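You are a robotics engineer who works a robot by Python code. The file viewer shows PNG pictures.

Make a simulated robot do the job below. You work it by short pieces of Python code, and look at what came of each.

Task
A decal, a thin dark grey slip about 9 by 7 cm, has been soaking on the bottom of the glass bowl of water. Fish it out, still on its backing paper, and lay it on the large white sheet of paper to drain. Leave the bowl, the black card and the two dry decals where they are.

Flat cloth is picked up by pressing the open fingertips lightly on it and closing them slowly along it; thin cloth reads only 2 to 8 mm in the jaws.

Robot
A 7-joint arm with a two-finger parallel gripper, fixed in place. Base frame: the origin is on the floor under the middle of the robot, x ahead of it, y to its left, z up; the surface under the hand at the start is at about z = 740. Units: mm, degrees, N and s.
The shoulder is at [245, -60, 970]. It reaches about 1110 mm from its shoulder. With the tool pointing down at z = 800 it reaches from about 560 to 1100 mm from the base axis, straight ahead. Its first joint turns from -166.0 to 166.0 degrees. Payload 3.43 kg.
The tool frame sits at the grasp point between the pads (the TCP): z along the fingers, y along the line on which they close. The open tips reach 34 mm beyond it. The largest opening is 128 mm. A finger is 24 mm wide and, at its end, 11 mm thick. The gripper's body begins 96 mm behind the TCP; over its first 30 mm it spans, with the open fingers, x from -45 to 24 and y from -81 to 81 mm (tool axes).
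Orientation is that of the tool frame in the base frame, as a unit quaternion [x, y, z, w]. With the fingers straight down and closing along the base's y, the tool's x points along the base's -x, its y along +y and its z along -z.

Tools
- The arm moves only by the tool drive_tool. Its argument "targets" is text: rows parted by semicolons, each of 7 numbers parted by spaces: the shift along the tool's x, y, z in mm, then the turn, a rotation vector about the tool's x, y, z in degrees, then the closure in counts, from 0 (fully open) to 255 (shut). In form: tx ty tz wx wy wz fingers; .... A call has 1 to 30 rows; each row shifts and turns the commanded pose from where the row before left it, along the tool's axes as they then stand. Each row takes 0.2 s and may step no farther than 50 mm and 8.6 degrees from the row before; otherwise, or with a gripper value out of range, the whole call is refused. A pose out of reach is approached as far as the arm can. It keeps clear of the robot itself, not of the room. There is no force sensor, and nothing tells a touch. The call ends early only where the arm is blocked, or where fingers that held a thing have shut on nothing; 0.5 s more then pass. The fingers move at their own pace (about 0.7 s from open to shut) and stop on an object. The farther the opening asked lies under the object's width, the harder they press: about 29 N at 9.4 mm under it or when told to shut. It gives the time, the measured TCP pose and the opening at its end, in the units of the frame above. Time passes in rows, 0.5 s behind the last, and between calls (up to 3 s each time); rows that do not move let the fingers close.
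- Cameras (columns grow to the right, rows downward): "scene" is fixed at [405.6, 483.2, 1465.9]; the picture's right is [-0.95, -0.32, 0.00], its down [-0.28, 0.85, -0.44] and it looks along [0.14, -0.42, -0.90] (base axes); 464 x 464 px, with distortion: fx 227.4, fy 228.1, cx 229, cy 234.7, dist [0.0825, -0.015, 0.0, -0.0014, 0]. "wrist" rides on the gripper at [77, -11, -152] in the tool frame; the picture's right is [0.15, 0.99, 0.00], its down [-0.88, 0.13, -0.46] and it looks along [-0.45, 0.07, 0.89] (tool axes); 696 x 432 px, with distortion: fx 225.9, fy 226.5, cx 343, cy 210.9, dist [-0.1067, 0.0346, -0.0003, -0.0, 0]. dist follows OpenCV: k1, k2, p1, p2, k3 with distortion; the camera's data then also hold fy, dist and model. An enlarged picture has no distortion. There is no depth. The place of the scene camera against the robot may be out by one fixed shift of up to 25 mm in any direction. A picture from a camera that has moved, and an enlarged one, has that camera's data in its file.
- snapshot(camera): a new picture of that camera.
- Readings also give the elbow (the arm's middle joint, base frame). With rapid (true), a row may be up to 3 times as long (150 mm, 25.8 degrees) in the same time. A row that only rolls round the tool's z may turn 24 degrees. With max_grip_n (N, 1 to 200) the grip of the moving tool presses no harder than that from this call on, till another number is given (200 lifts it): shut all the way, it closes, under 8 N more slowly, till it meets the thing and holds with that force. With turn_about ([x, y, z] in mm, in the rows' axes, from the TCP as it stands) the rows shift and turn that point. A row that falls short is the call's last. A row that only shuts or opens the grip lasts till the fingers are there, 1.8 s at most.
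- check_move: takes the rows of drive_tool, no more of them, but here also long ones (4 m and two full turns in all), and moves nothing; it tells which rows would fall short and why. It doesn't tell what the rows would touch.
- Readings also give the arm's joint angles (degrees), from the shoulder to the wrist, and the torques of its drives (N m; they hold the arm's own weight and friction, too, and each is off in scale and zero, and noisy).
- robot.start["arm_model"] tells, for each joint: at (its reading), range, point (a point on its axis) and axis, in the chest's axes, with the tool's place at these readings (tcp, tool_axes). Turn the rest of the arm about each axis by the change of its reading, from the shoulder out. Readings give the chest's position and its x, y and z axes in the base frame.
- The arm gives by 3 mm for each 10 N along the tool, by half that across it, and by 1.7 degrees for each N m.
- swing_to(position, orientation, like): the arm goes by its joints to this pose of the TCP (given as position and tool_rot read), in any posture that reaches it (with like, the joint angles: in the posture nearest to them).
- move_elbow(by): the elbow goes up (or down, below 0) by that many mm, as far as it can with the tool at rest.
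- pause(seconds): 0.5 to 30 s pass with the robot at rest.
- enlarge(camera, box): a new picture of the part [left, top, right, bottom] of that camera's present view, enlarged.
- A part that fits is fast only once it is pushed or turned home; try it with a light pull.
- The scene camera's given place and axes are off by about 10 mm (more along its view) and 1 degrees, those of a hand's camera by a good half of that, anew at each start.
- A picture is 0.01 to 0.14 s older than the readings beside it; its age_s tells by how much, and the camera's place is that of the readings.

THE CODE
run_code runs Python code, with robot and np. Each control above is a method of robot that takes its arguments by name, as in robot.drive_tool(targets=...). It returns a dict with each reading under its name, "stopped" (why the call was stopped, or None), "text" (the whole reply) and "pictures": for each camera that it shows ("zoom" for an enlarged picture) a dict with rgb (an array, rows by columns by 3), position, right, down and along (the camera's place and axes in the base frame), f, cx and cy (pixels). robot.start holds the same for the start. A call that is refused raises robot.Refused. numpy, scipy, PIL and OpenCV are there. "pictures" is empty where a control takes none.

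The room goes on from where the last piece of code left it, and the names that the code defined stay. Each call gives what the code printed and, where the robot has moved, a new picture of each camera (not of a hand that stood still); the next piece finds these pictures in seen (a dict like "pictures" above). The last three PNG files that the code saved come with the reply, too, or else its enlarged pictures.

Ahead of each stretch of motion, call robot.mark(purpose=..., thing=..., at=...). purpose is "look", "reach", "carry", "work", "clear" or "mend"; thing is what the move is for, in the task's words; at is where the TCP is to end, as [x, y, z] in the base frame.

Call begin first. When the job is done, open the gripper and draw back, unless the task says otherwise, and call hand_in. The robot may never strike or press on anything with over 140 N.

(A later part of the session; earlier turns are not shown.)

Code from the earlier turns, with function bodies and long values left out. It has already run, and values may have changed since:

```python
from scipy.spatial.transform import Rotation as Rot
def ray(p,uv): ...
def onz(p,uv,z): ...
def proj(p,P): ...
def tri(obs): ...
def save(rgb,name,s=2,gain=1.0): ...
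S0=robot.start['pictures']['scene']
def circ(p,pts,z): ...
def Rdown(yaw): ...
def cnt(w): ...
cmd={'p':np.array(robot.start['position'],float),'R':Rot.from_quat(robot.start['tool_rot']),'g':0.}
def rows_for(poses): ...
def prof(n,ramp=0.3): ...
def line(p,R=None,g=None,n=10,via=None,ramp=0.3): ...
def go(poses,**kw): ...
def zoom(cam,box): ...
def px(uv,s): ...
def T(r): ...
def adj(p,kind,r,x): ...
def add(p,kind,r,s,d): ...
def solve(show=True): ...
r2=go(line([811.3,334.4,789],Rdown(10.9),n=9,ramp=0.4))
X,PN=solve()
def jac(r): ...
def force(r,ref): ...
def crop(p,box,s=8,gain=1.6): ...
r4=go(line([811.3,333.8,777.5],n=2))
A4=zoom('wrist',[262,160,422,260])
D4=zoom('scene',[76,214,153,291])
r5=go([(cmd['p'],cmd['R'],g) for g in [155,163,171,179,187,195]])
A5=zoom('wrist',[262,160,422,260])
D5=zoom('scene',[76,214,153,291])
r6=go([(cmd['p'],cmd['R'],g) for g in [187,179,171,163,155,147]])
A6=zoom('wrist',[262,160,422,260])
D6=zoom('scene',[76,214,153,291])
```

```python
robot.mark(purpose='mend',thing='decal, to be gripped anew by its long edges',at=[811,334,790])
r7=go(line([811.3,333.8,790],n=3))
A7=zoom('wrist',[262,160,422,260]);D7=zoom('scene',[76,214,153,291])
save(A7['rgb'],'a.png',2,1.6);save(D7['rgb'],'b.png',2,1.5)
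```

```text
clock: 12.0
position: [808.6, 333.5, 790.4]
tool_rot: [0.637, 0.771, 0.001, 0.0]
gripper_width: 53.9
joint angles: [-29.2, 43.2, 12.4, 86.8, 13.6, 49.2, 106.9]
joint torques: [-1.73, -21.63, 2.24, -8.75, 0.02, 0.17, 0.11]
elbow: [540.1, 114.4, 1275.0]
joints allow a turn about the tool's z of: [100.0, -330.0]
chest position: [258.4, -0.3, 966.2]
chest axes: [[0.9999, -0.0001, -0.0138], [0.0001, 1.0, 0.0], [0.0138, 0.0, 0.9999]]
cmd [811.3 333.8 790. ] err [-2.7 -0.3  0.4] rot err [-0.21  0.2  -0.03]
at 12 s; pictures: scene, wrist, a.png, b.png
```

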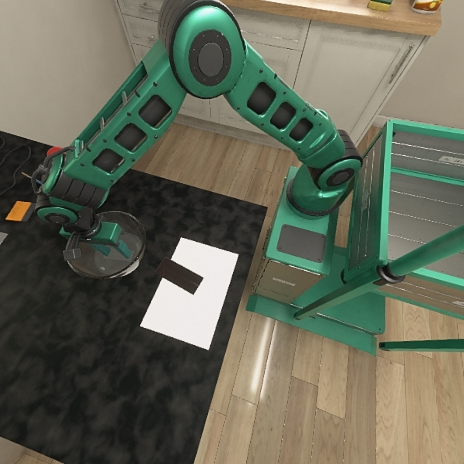

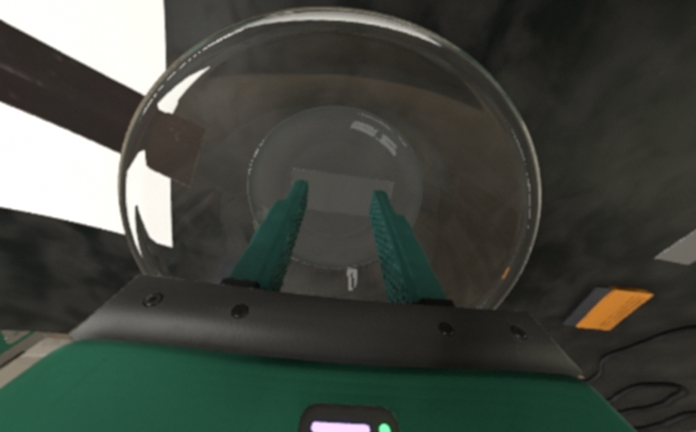

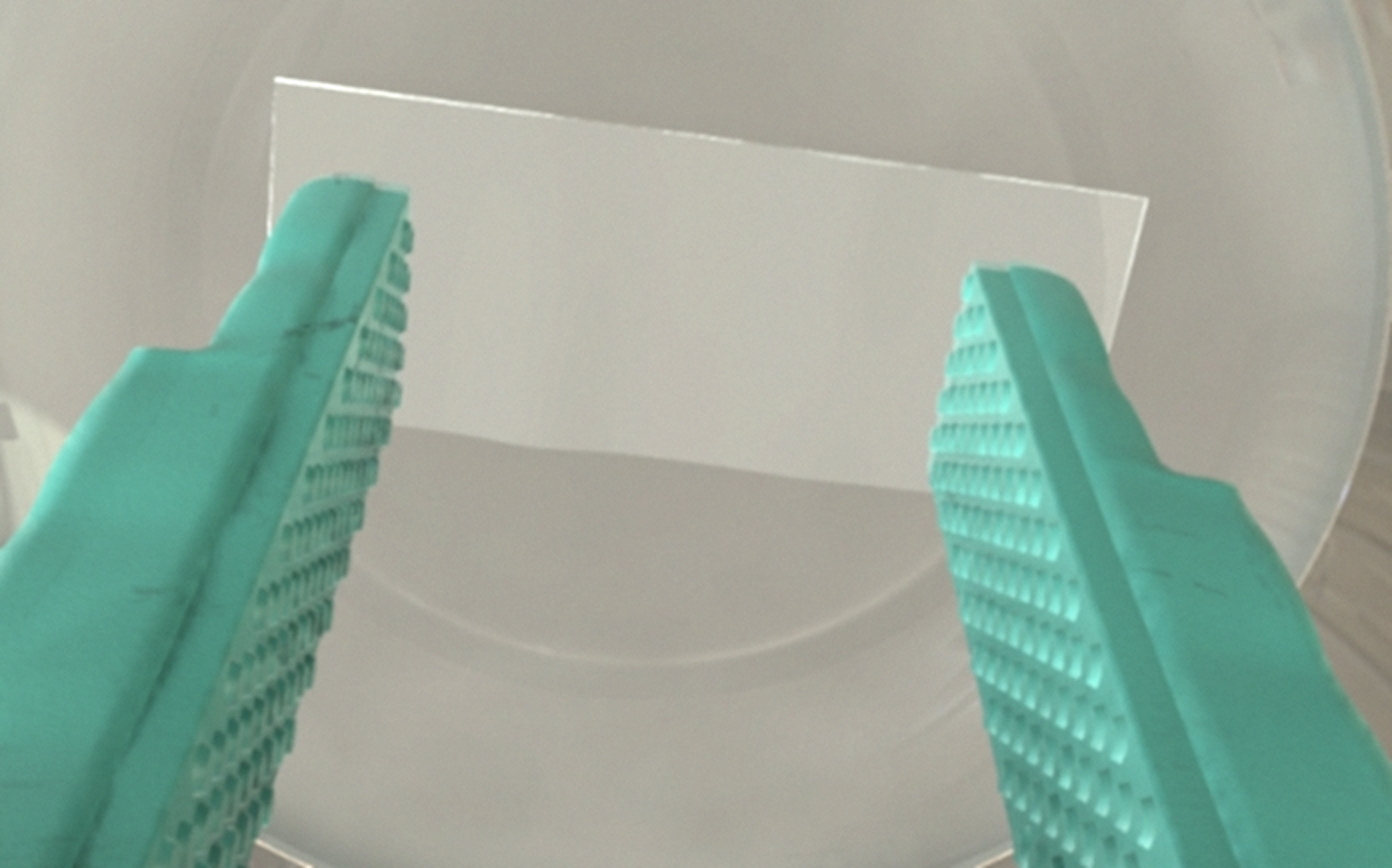

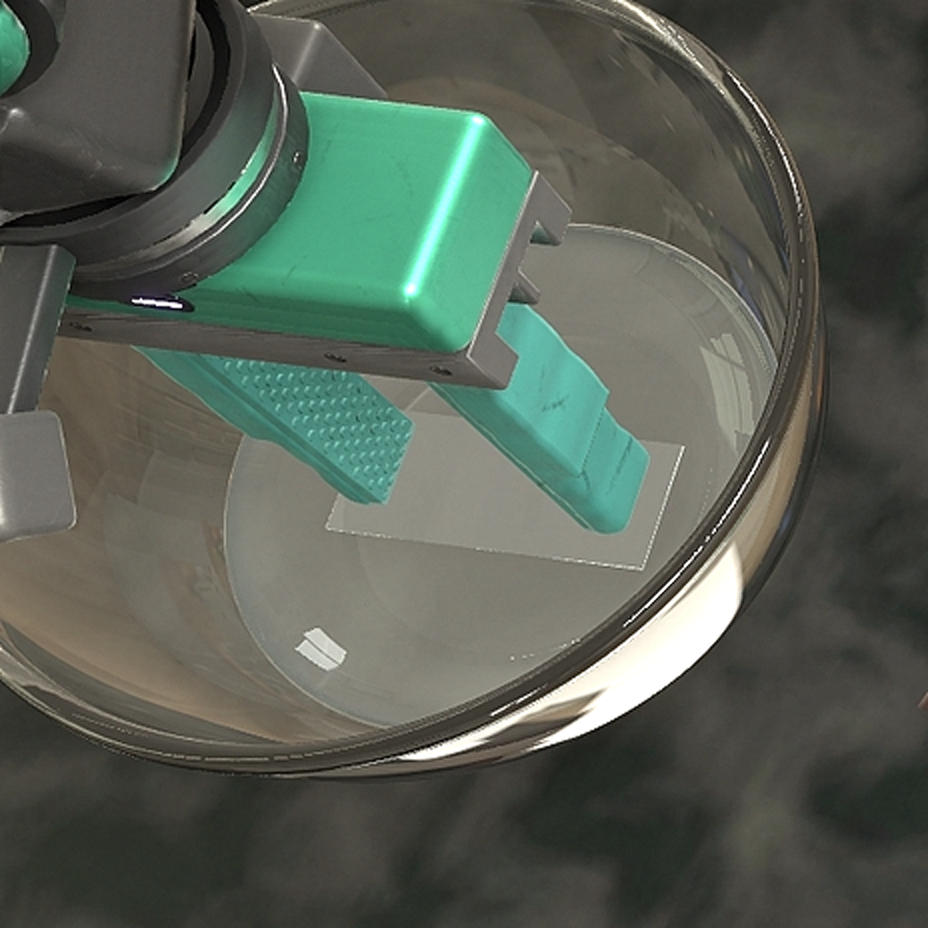

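```python
def rows_for(poses):
    p,R=cmd['p'].copy(),cmd['R'];out=[]
    for q,Q,g in poses:
        t=R.inv().apply(np.array(q)-p);w=(R.inv()*Q).as_rotvec(degrees=True)
        out.append(' '.join('%.3f'%(round(v,3)+0.) for v in [*t,*w])+' %d'%round(g));p,R=np.array(q,float),Q
    return '; '.join(out)
p0=cmd['p'].copy();R0=cmd['R']
P=[(p0,R0*Rot.from_rotvec([0,0,-a_],degrees=True),159) for a_ in [8,24,43,62,77]]
P+=[(np.array([811.3,334.0,z]),R0*Rot.from_rotvec([0,0,-a_],degrees=True),159) for a_,z in [(85,789),(90,786),(90,782.5),(90,779.5),(90,777.8)]]
robot.mark(purpose='reach',thing='decal with its backing paper, by its long edges',at=[811,334,780])
r8=go(P);print(force(r8,r2))
A8=zoom('wrist',[240,130,440,255]);D8=zoom('scene',[76,214,153,291])
save(A8['rgb'],'a.png',2,1.6);save(D8['rgb'],'b.png',2,1.5)
```

```text
clock: 14.1
position: [810.1, 333.8, 780.1]
tool_rot: [-0.093, 0.996, 0.002, 0.0]
gripper_width: 48.2
joint angles: [-39.0, 43.5, -6.6, 87.2, -6.5, 48.6, 28.3]
joint torques: [-1.86, -19.21, -1.1, -8.42, -0.1, -0.28, 0.14]
elbow: [511.7, 152.4, 1270.1]
joints allow a turn about the tool's z of: [190.0, -240.0]
chest position: [258.3, -0.4, 966.3]
chest axes: [[0.9999, -0.0001, -0.0136], [0.0001, 1.0, 0.0001], [0.0136, -0.0001, 0.9999]]
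cmd [811.3 334.  777.8] err [-1.2 -0.2  2.3] rot err [-0.07  0.29 -0.23]
[-2.75  0.23  4.07]
at 14 s; pictures: scene, wrist, a.png, b.png
```

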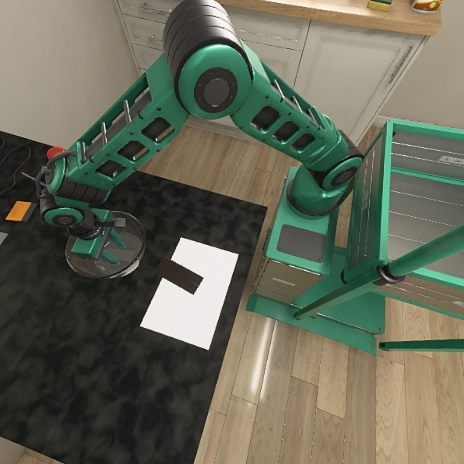

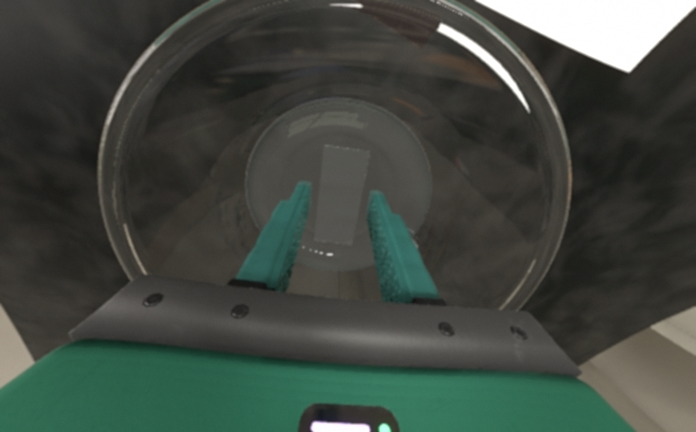

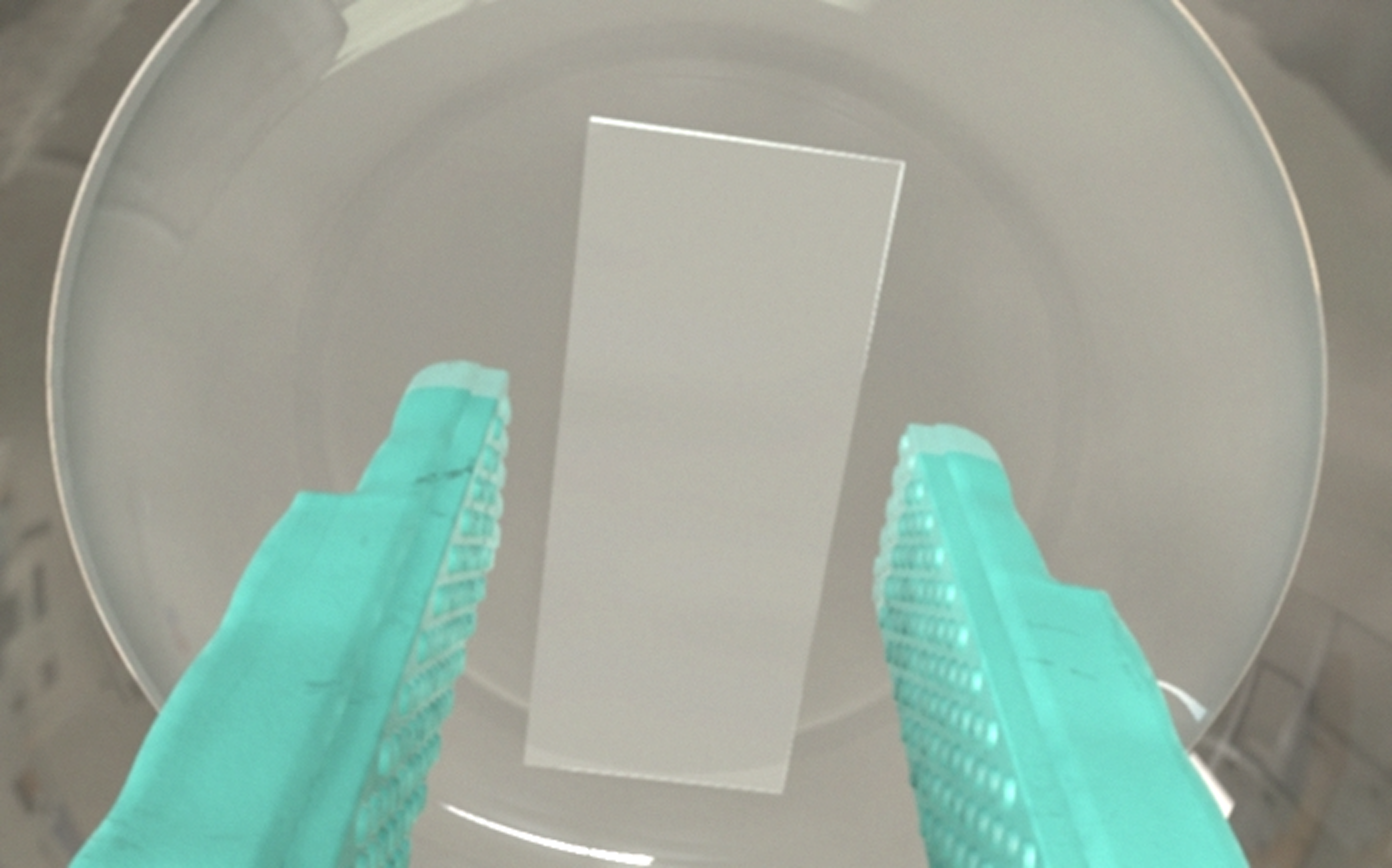

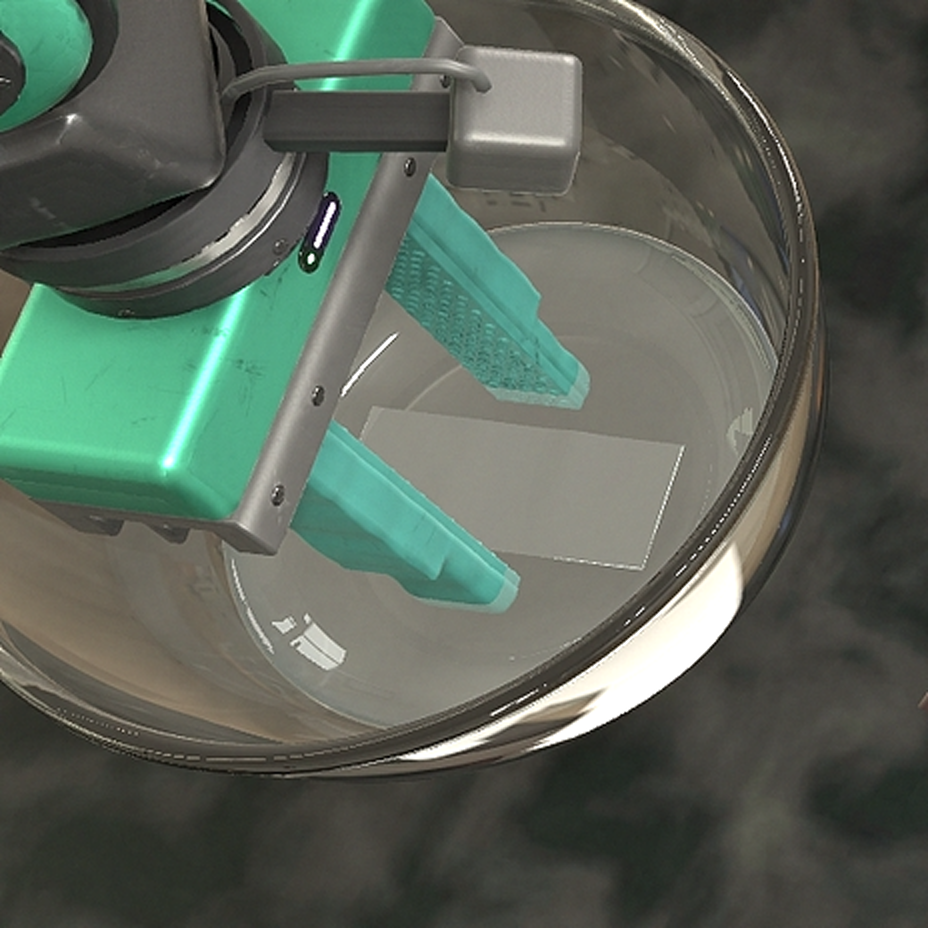

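```python
r9=go([(cmd['p'],cmd['R'],g) for g in [167,175,183,191,199]]);print(force(r9,r8))
A9=zoom('wrist',[240,130,440,255]);D9=zoom('scene',[76,214,153,291])
save(A9['rgb'],'a.png',2,1.6);save(D9['rgb'],'b.png',2,1.5)
```

```text
clock: 15.9
position: [810.4, 333.4, 780.0]
tool_rot: [-0.095, 0.995, 0.0, 0.002]
gripper_width: 28.3
joint angles: [-39.2, 43.4, -6.8, 87.3, -6.3, 48.5, 28.1]
joint torques: [-1.89, -19.2, -0.3, -6.71, -0.41, 0.18, 0.12]
elbow: [514.0, 157.2, 1272.0]
joints allow a turn about the tool's z of: [190.0, -240.0]
chest position: [258.3, -0.3, 966.3]
chest axes: [[0.9999, -0.0001, -0.0136], [0.0001, 1.0, 0.0], [0.0136, 0.0, 0.9999]]
cmd [811.3 334.  777.8] err [-0.9 -0.6  2.2] rot err [-0.28  0.04  0.01]
[ 3.24  1.52 -0.69]
at 16 s; pictures: scene, wrist, a.png, b.png
```

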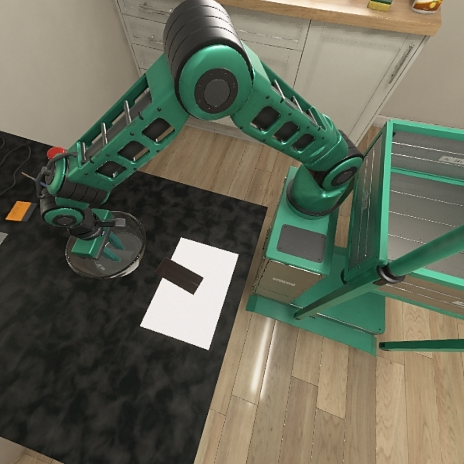

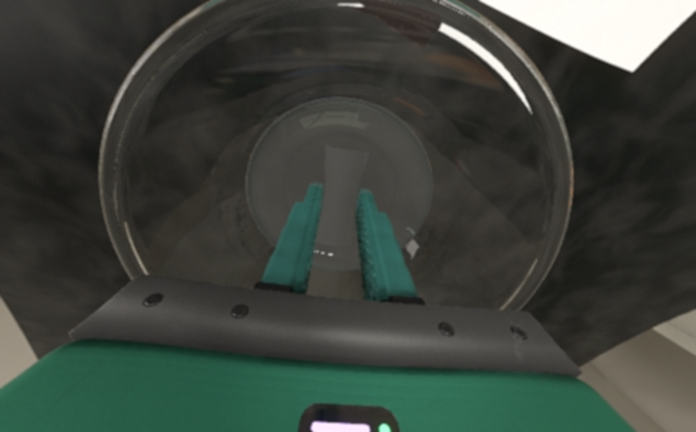

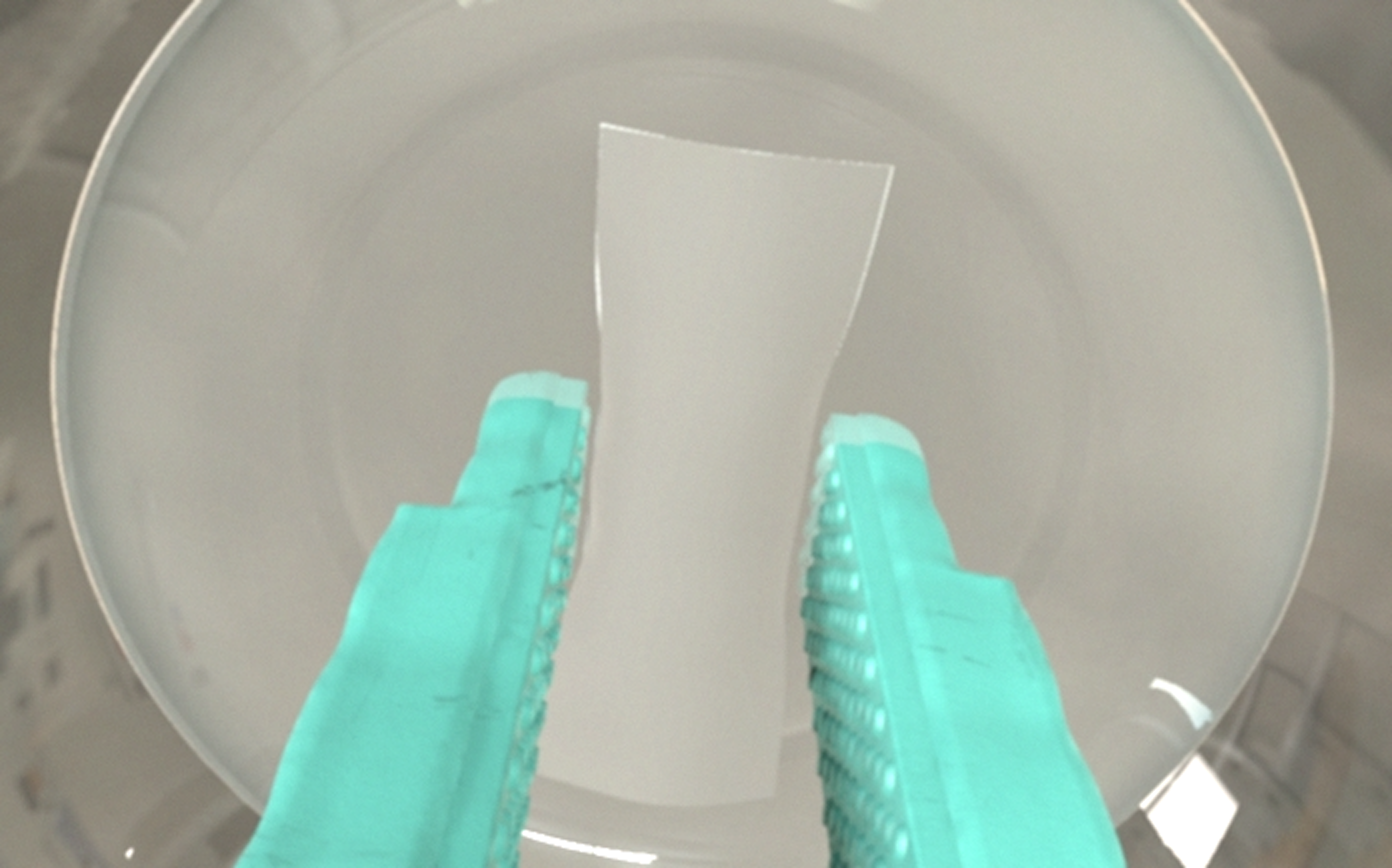

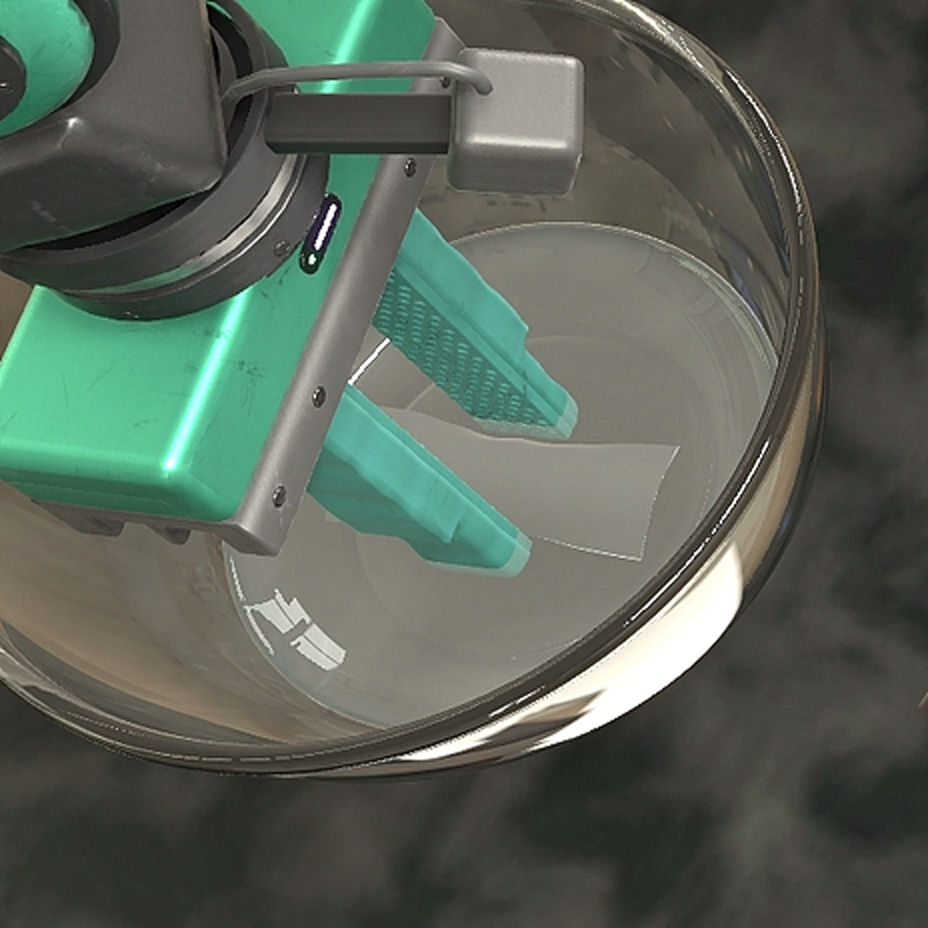

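```python
r10=go([(cmd['p'],cmd['R'],g) for g in [207,215,223,231,239]]);print(force(r10,r8))
A10=zoom('wrist',[240,130,440,255]);D10=zoom('scene',[76,214,153,291])
save(A10['rgb'],'a.png',2,1.6);save(D10['rgb'],'b.png',2,1.5)
```

```text
clock: 17.9
position: [810.1, 334.0, 780.0]
tool_rot: [-0.098, 0.995, 0.0, 0.002]
gripper_width: 7.4
joint angles: [-40.2, 43.5, -8.5, 87.2, -7.9, 48.4, 28.8]
joint torques: [-1.93, -18.79, -0.01, -8.0, -0.53, -0.26, 0.1]
elbow: [512.6, 158.8, 1274.0]
joints allow a turn about the tool's z of: [190.0, -240.0]
chest position: [258.3, -0.4, 966.3]
chest axes: [[0.9999, -0.0001, -0.0136], [0.0001, 1.0, 0.0001], [0.0136, -0.0001, 0.9999]]
cmd [811.3 334.  777.8] err [-1.2  0.   2.2] rot err [-0.28  0.04  0.35]
[ 0.86 -0.48  0.6 ]
at 18 s; pictures: scene, wrist, a.png, b.png
```

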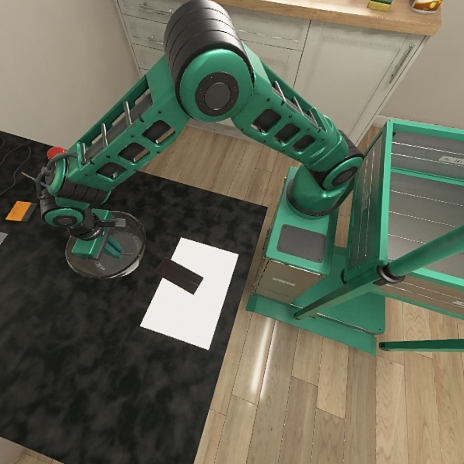

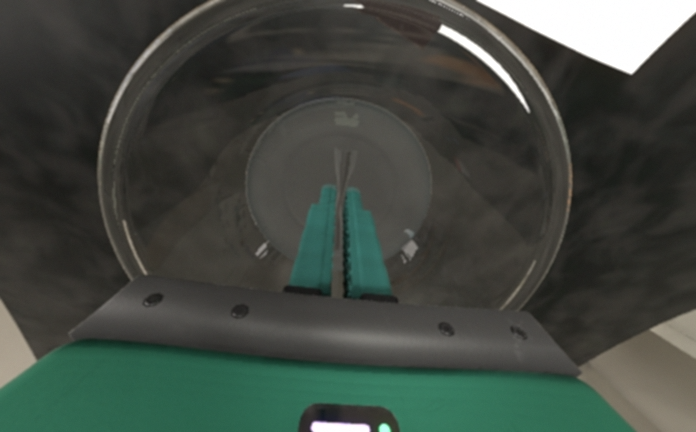

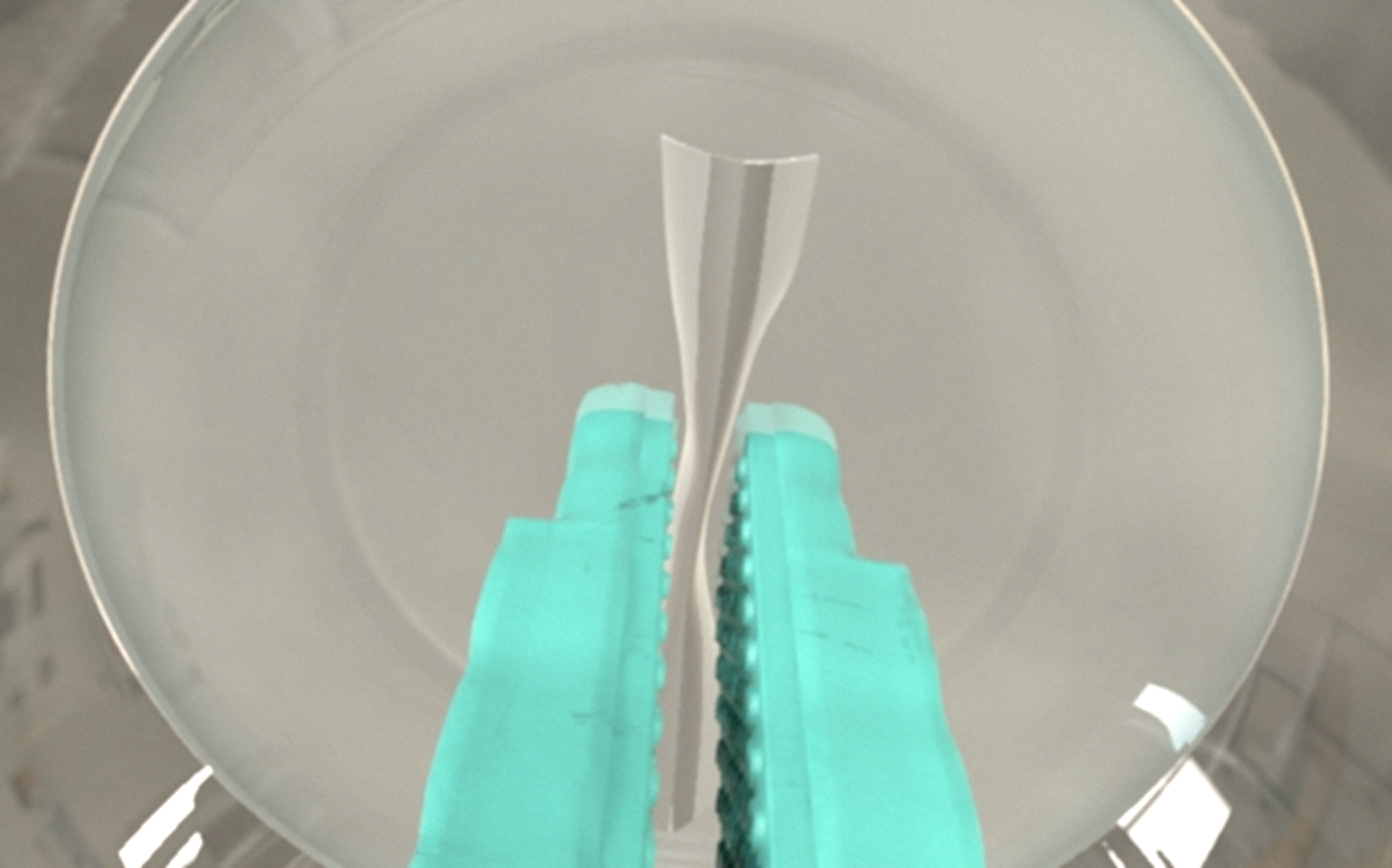

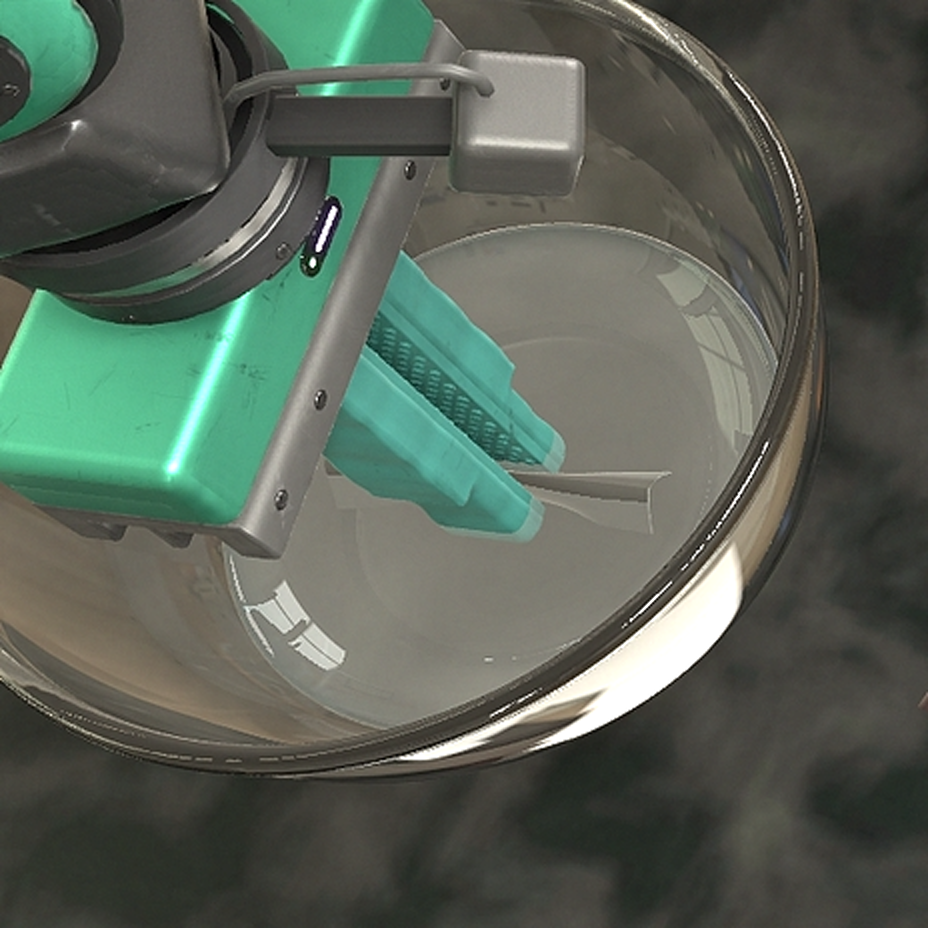

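```python
r11=go([(cmd['p'],cmd['R'],255)],max_grip_n=10);print(force(r11,r8))
A11=zoom('wrist',[240,130,440,255]);D11=zoom('scene',[76,214,153,291])
save(A11['rgb'],'a.png',2,1.6);save(D11['rgb'],'b.png',2,1.5)
```

```text
clock: 18.5
position: [809.9, 334.6, 778.9]
tool_rot: [-0.098, 0.995, 0.004, 0.001]
gripper_width: 1.9
joint angles: [-39.8, 43.5, -8.2, 87.2, -8.4, 48.3, 28.9]
joint torques: [-1.94, -19.1, -1.36, -7.19, -0.1, -0.09, 0.06]
elbow: [513.9, 155.8, 1273.2]
joints allow a turn about the tool's z of: [190.0, -240.0]
chest position: [258.3, -0.4, 966.3]
chest axes: [[0.9999, -0.0001, -0.0136], [0.0001, 1.0, 0.0], [0.0136, 0.0, 0.9999]]
cmd [811.3 334.  777.8] err [-1.4  0.6  1.1] rot err [0.17 0.2  0.35]
[ 1.76  1.41 -0.27]
at 19 s; pictures: scene, wrist, a.png, b.png
```

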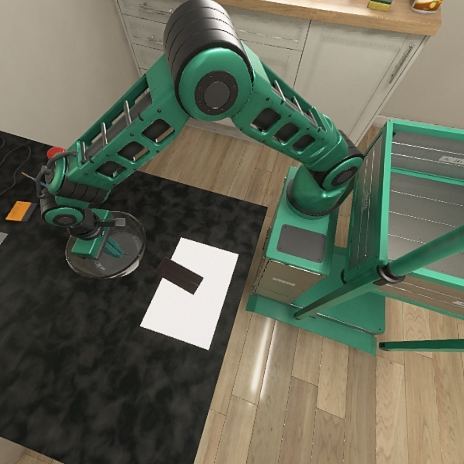

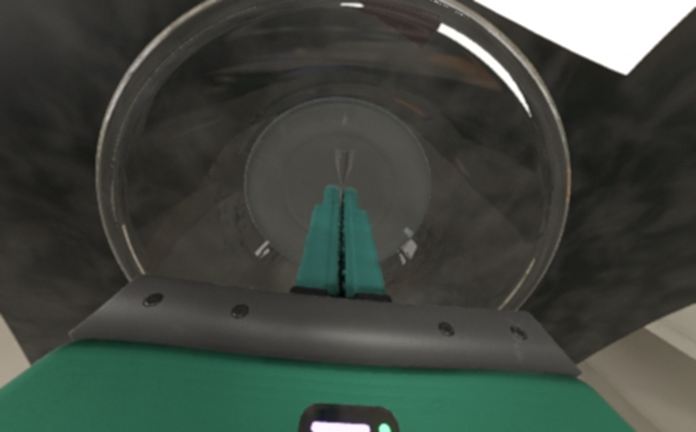

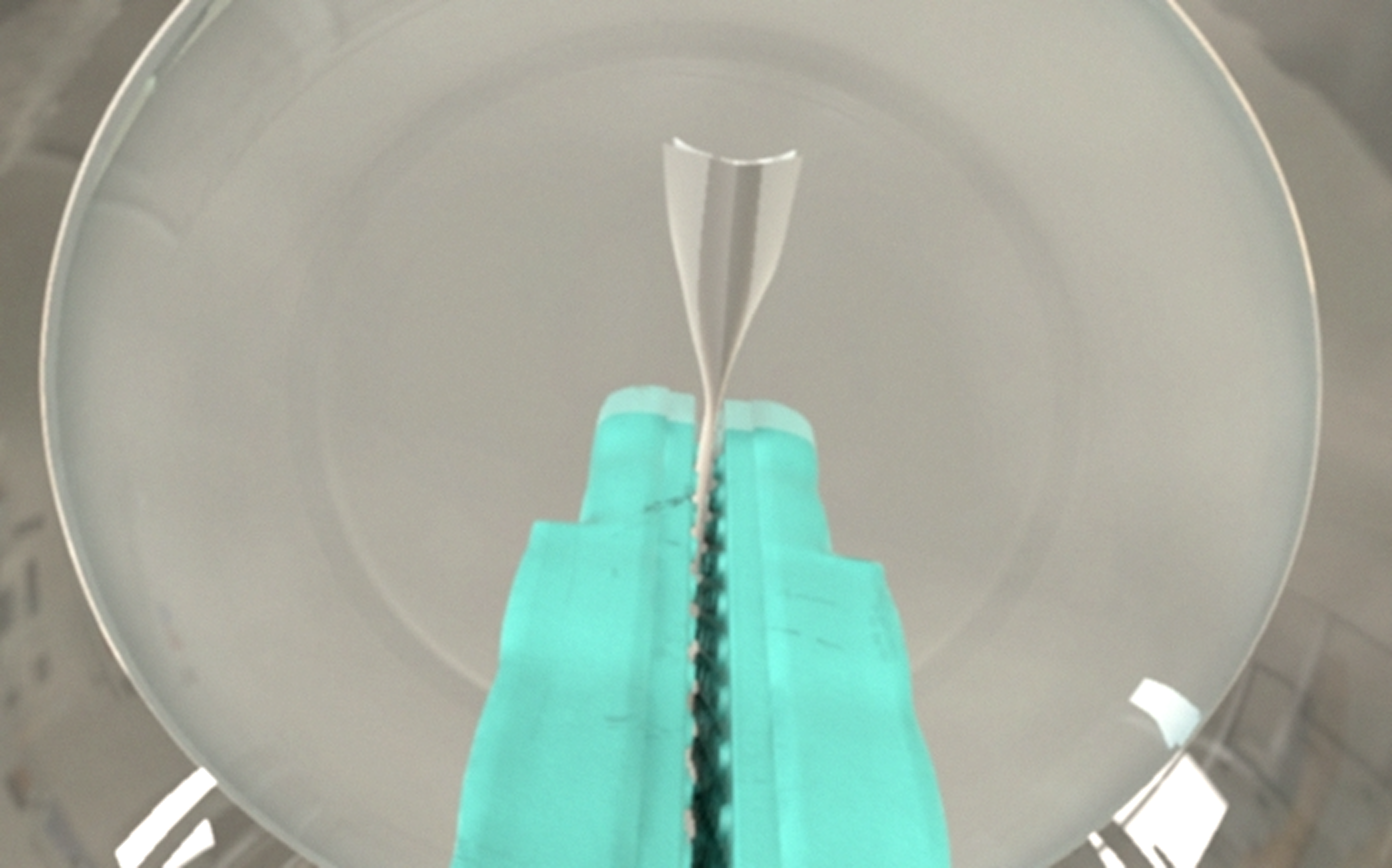

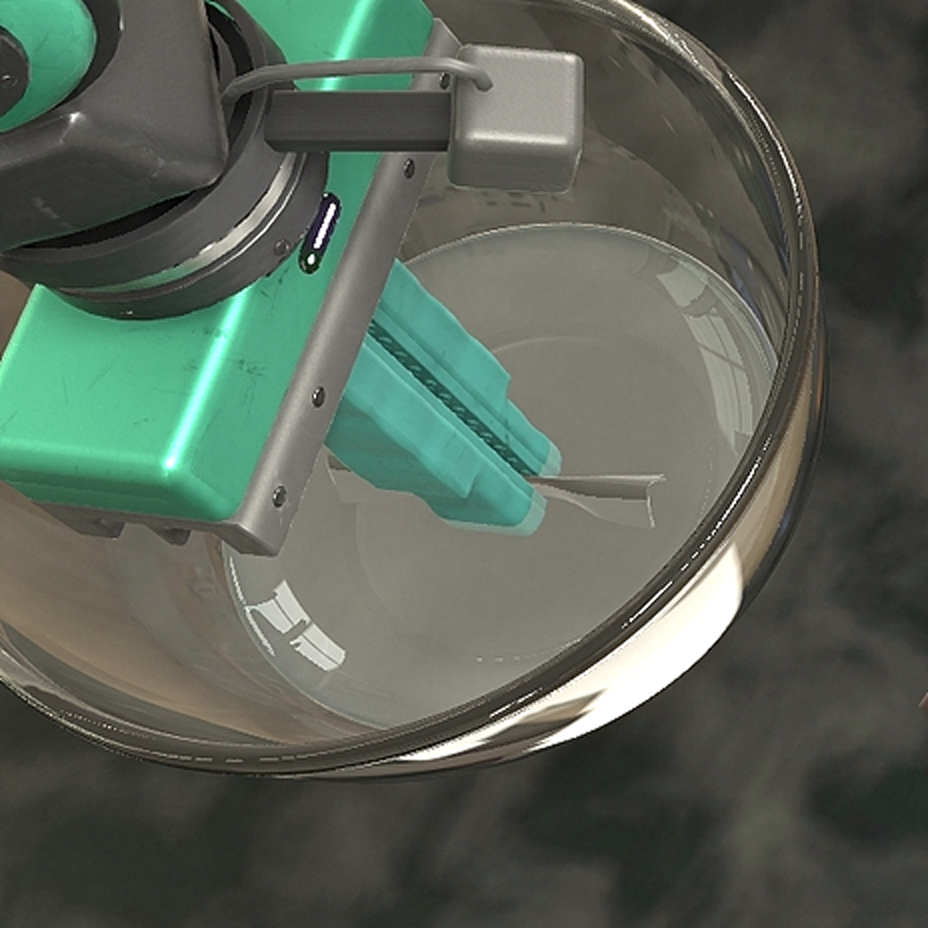

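```python
robot.mark(purpose='carry',thing='decal on its backing paper, out of the water',at=[809,333,830])
r12=go(line([809,333.5,830],n=8,ramp=0.45))
A12=zoom('wrist',[240,130,440,255]);D12=zoom('scene',[66,210,143,287])
save(A12['rgb'],'a.png',2,1.6);save(D12['rgb'],'b.png',2,1.5)
```

```text
clock: 20.3
position: [807.0, 332.5, 828.8]
tool_rot: [-0.098, 0.995, 0.004, 0.002]
gripper_width: 1.9
joint angles: [-39.7, 39.6, -7.9, 86.7, -8.2, 52.8, 29.0]
joint torques: [-1.2, -20.44, -1.51, -9.58, -0.13, 0.17, 0.08]
elbow: [495.6, 141.8, 1294.2]
joints allow a turn about the tool's z of: [190.0, -240.0]
chest position: [258.5, -0.3, 966.2]
chest axes: [[0.9999, 0.0, -0.0138], [0.0, 1.0, 0.0], [0.0138, 0.0, 0.9999]]
cmd [809.  333.5 830. ] err [-2.  -1.  -1.2] rot err [0.18 0.08 0.35]
at 20 s; pictures: scene, wrist, a.png, b.png
```

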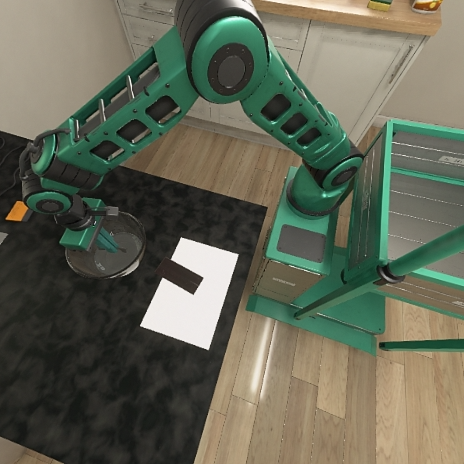

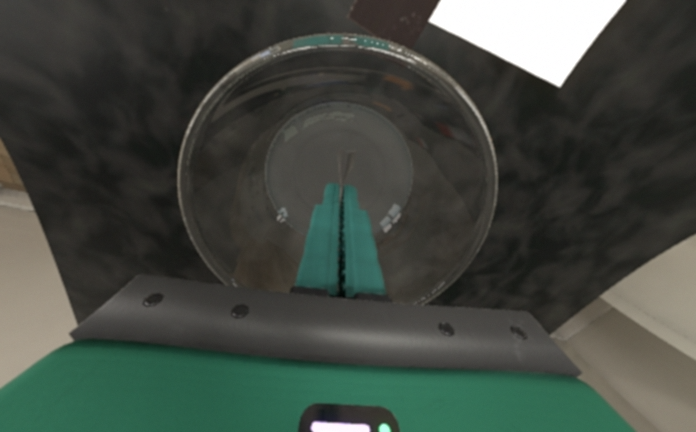

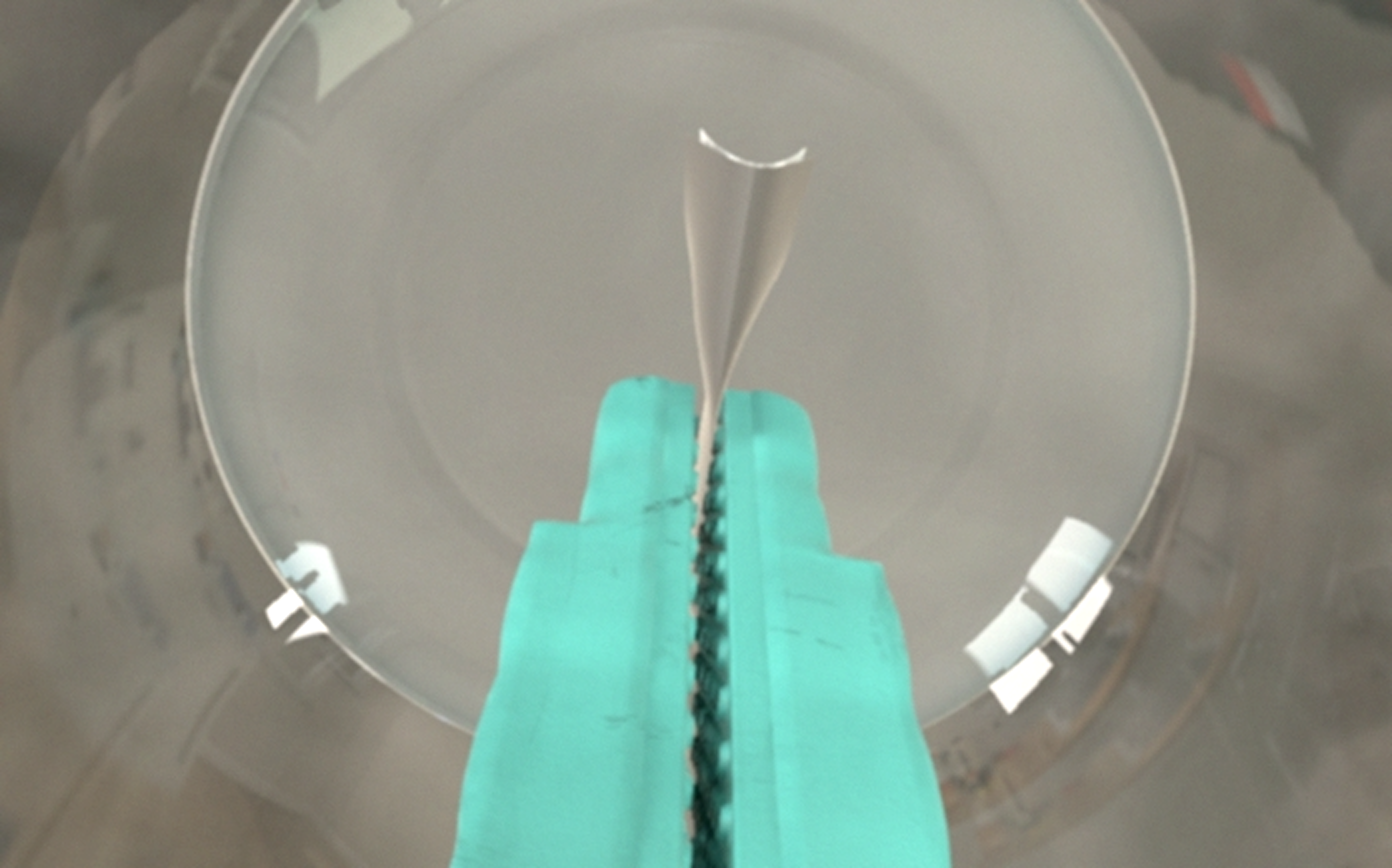

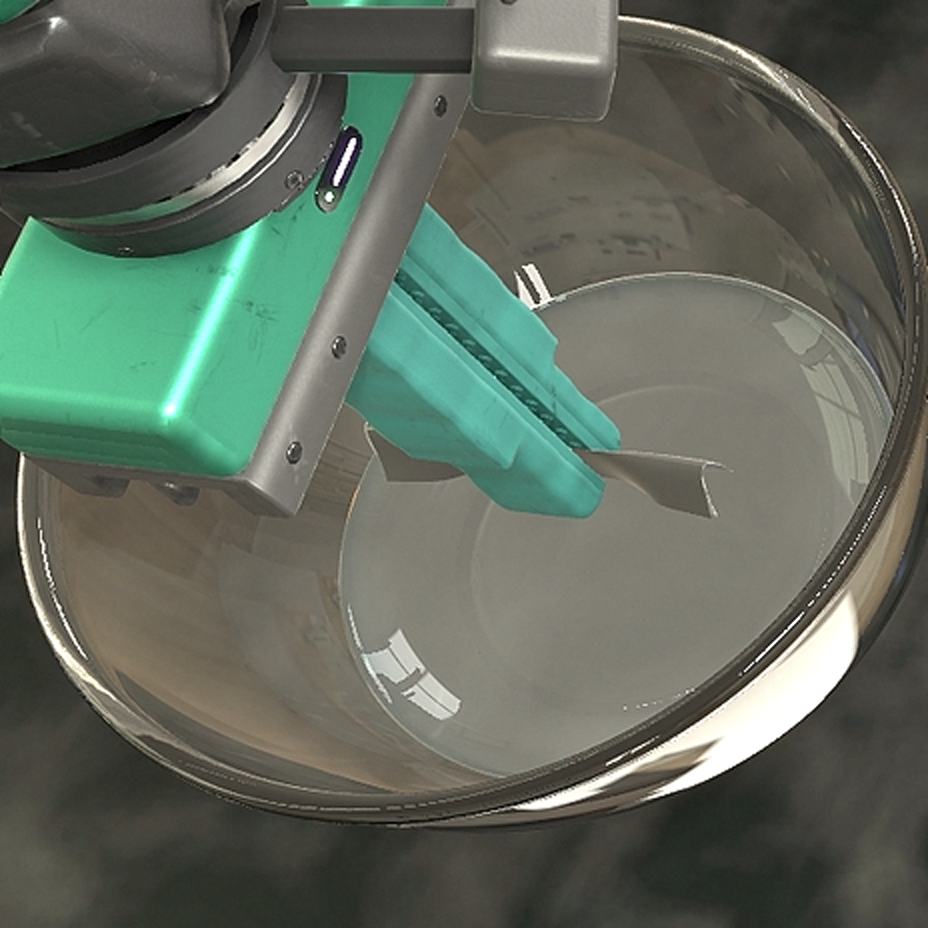

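```python
from scipy.interpolate import PchipInterpolator
def path(pts,n,R=None,g=None,ramp=0.3):
    pts=np.array([cmd['p']]+pts,float);d=np.r_[0,np.cumsum(np.linalg.norm(np.diff(pts,axis=0),axis=1))];f=PchipInterpolator(d/d[-1],pts)
    R=cmd['R'] if R is None else R; g=cmd['g'] if g is None else g;w=(cmd['R'].inv()*R).as_rotvec()
    return [(f(min(s,1)),cmd['R']*Rot.from_rotvec(w*s),cmd['g']+(g-cmd['g'])*s) for s in prof(n,ramp)]
P=path([[803,339,885],[765,370,918],[680,422,915],[590,444,875],[552,447,815],[548,447,781]],22,ramp=0.35)
th=np.linspace(0,2*np.pi,200);RIM=np.stack([806+107*np.cos(th),332+107*np.sin(th),843+0*th],1)
print([round(min(np.linalg.norm(RIM-(p+Q.apply([x,0,36])),axis=1).min() for x in np.linspace(-45,45,10))) for p,Q,g in P])
ck=robot.check_move(targets=rows_for(P))['text'];print(ck)
if 'every row is in reach' in ck:
    robot.mark(purpose='carry',thing='decal on its backing paper, to the large white sheet of paper',at=[548,447,777])
    r13=go(P)
    A13=zoom('wrist',[240,130,440,255]);u=proj(adj(S0,'s',None,X),[548,447,750])[0];bx=[int(u[0]-38),int(u[1]-38),int(u[0]+39),int(u[1]+39)];D13=zoom('scene',bx)
    save(A13['rgb'],'a.png',2);save(D13['rgb'],'b.png',2)
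```

```text
[75, 71, 66, 62, 61, 57, 49, 40, 38, 38, 41, 53, 71, 92, 110, 128, 143, 153, 160, 166, 169, 171]
every row is in reach
clock: 25.0
position: [544.8, 445.8, 781.1]
tool_rot: [-0.097, 0.995, 0.004, 0.001]
gripper_width: 1.9
joint angles: [-59.0, 34.1, 2.4, 106.2, 2.4, 38.9, 48.2]
joint torques: [-1.71, -18.06, 0.33, -7.83, 0.01, 0.03, 0.11]
elbow: [393.3, 188.3, 1327.1]
joints allow a turn about the tool's z of: [130.0, -230.0]
chest position: [258.4, -0.3, 966.2]
chest axes: [[0.9999, 0.0, -0.0137], [0.0, 1.0, -0.0001], [0.0137, 0.0001, 0.9999]]
cmd [548. 447. 781.] err [-3.2 -1.2  0.1] rot err [0.17 0.2  0.24]
at 25 s; pictures: scene, wrist, a.png, b.png
```

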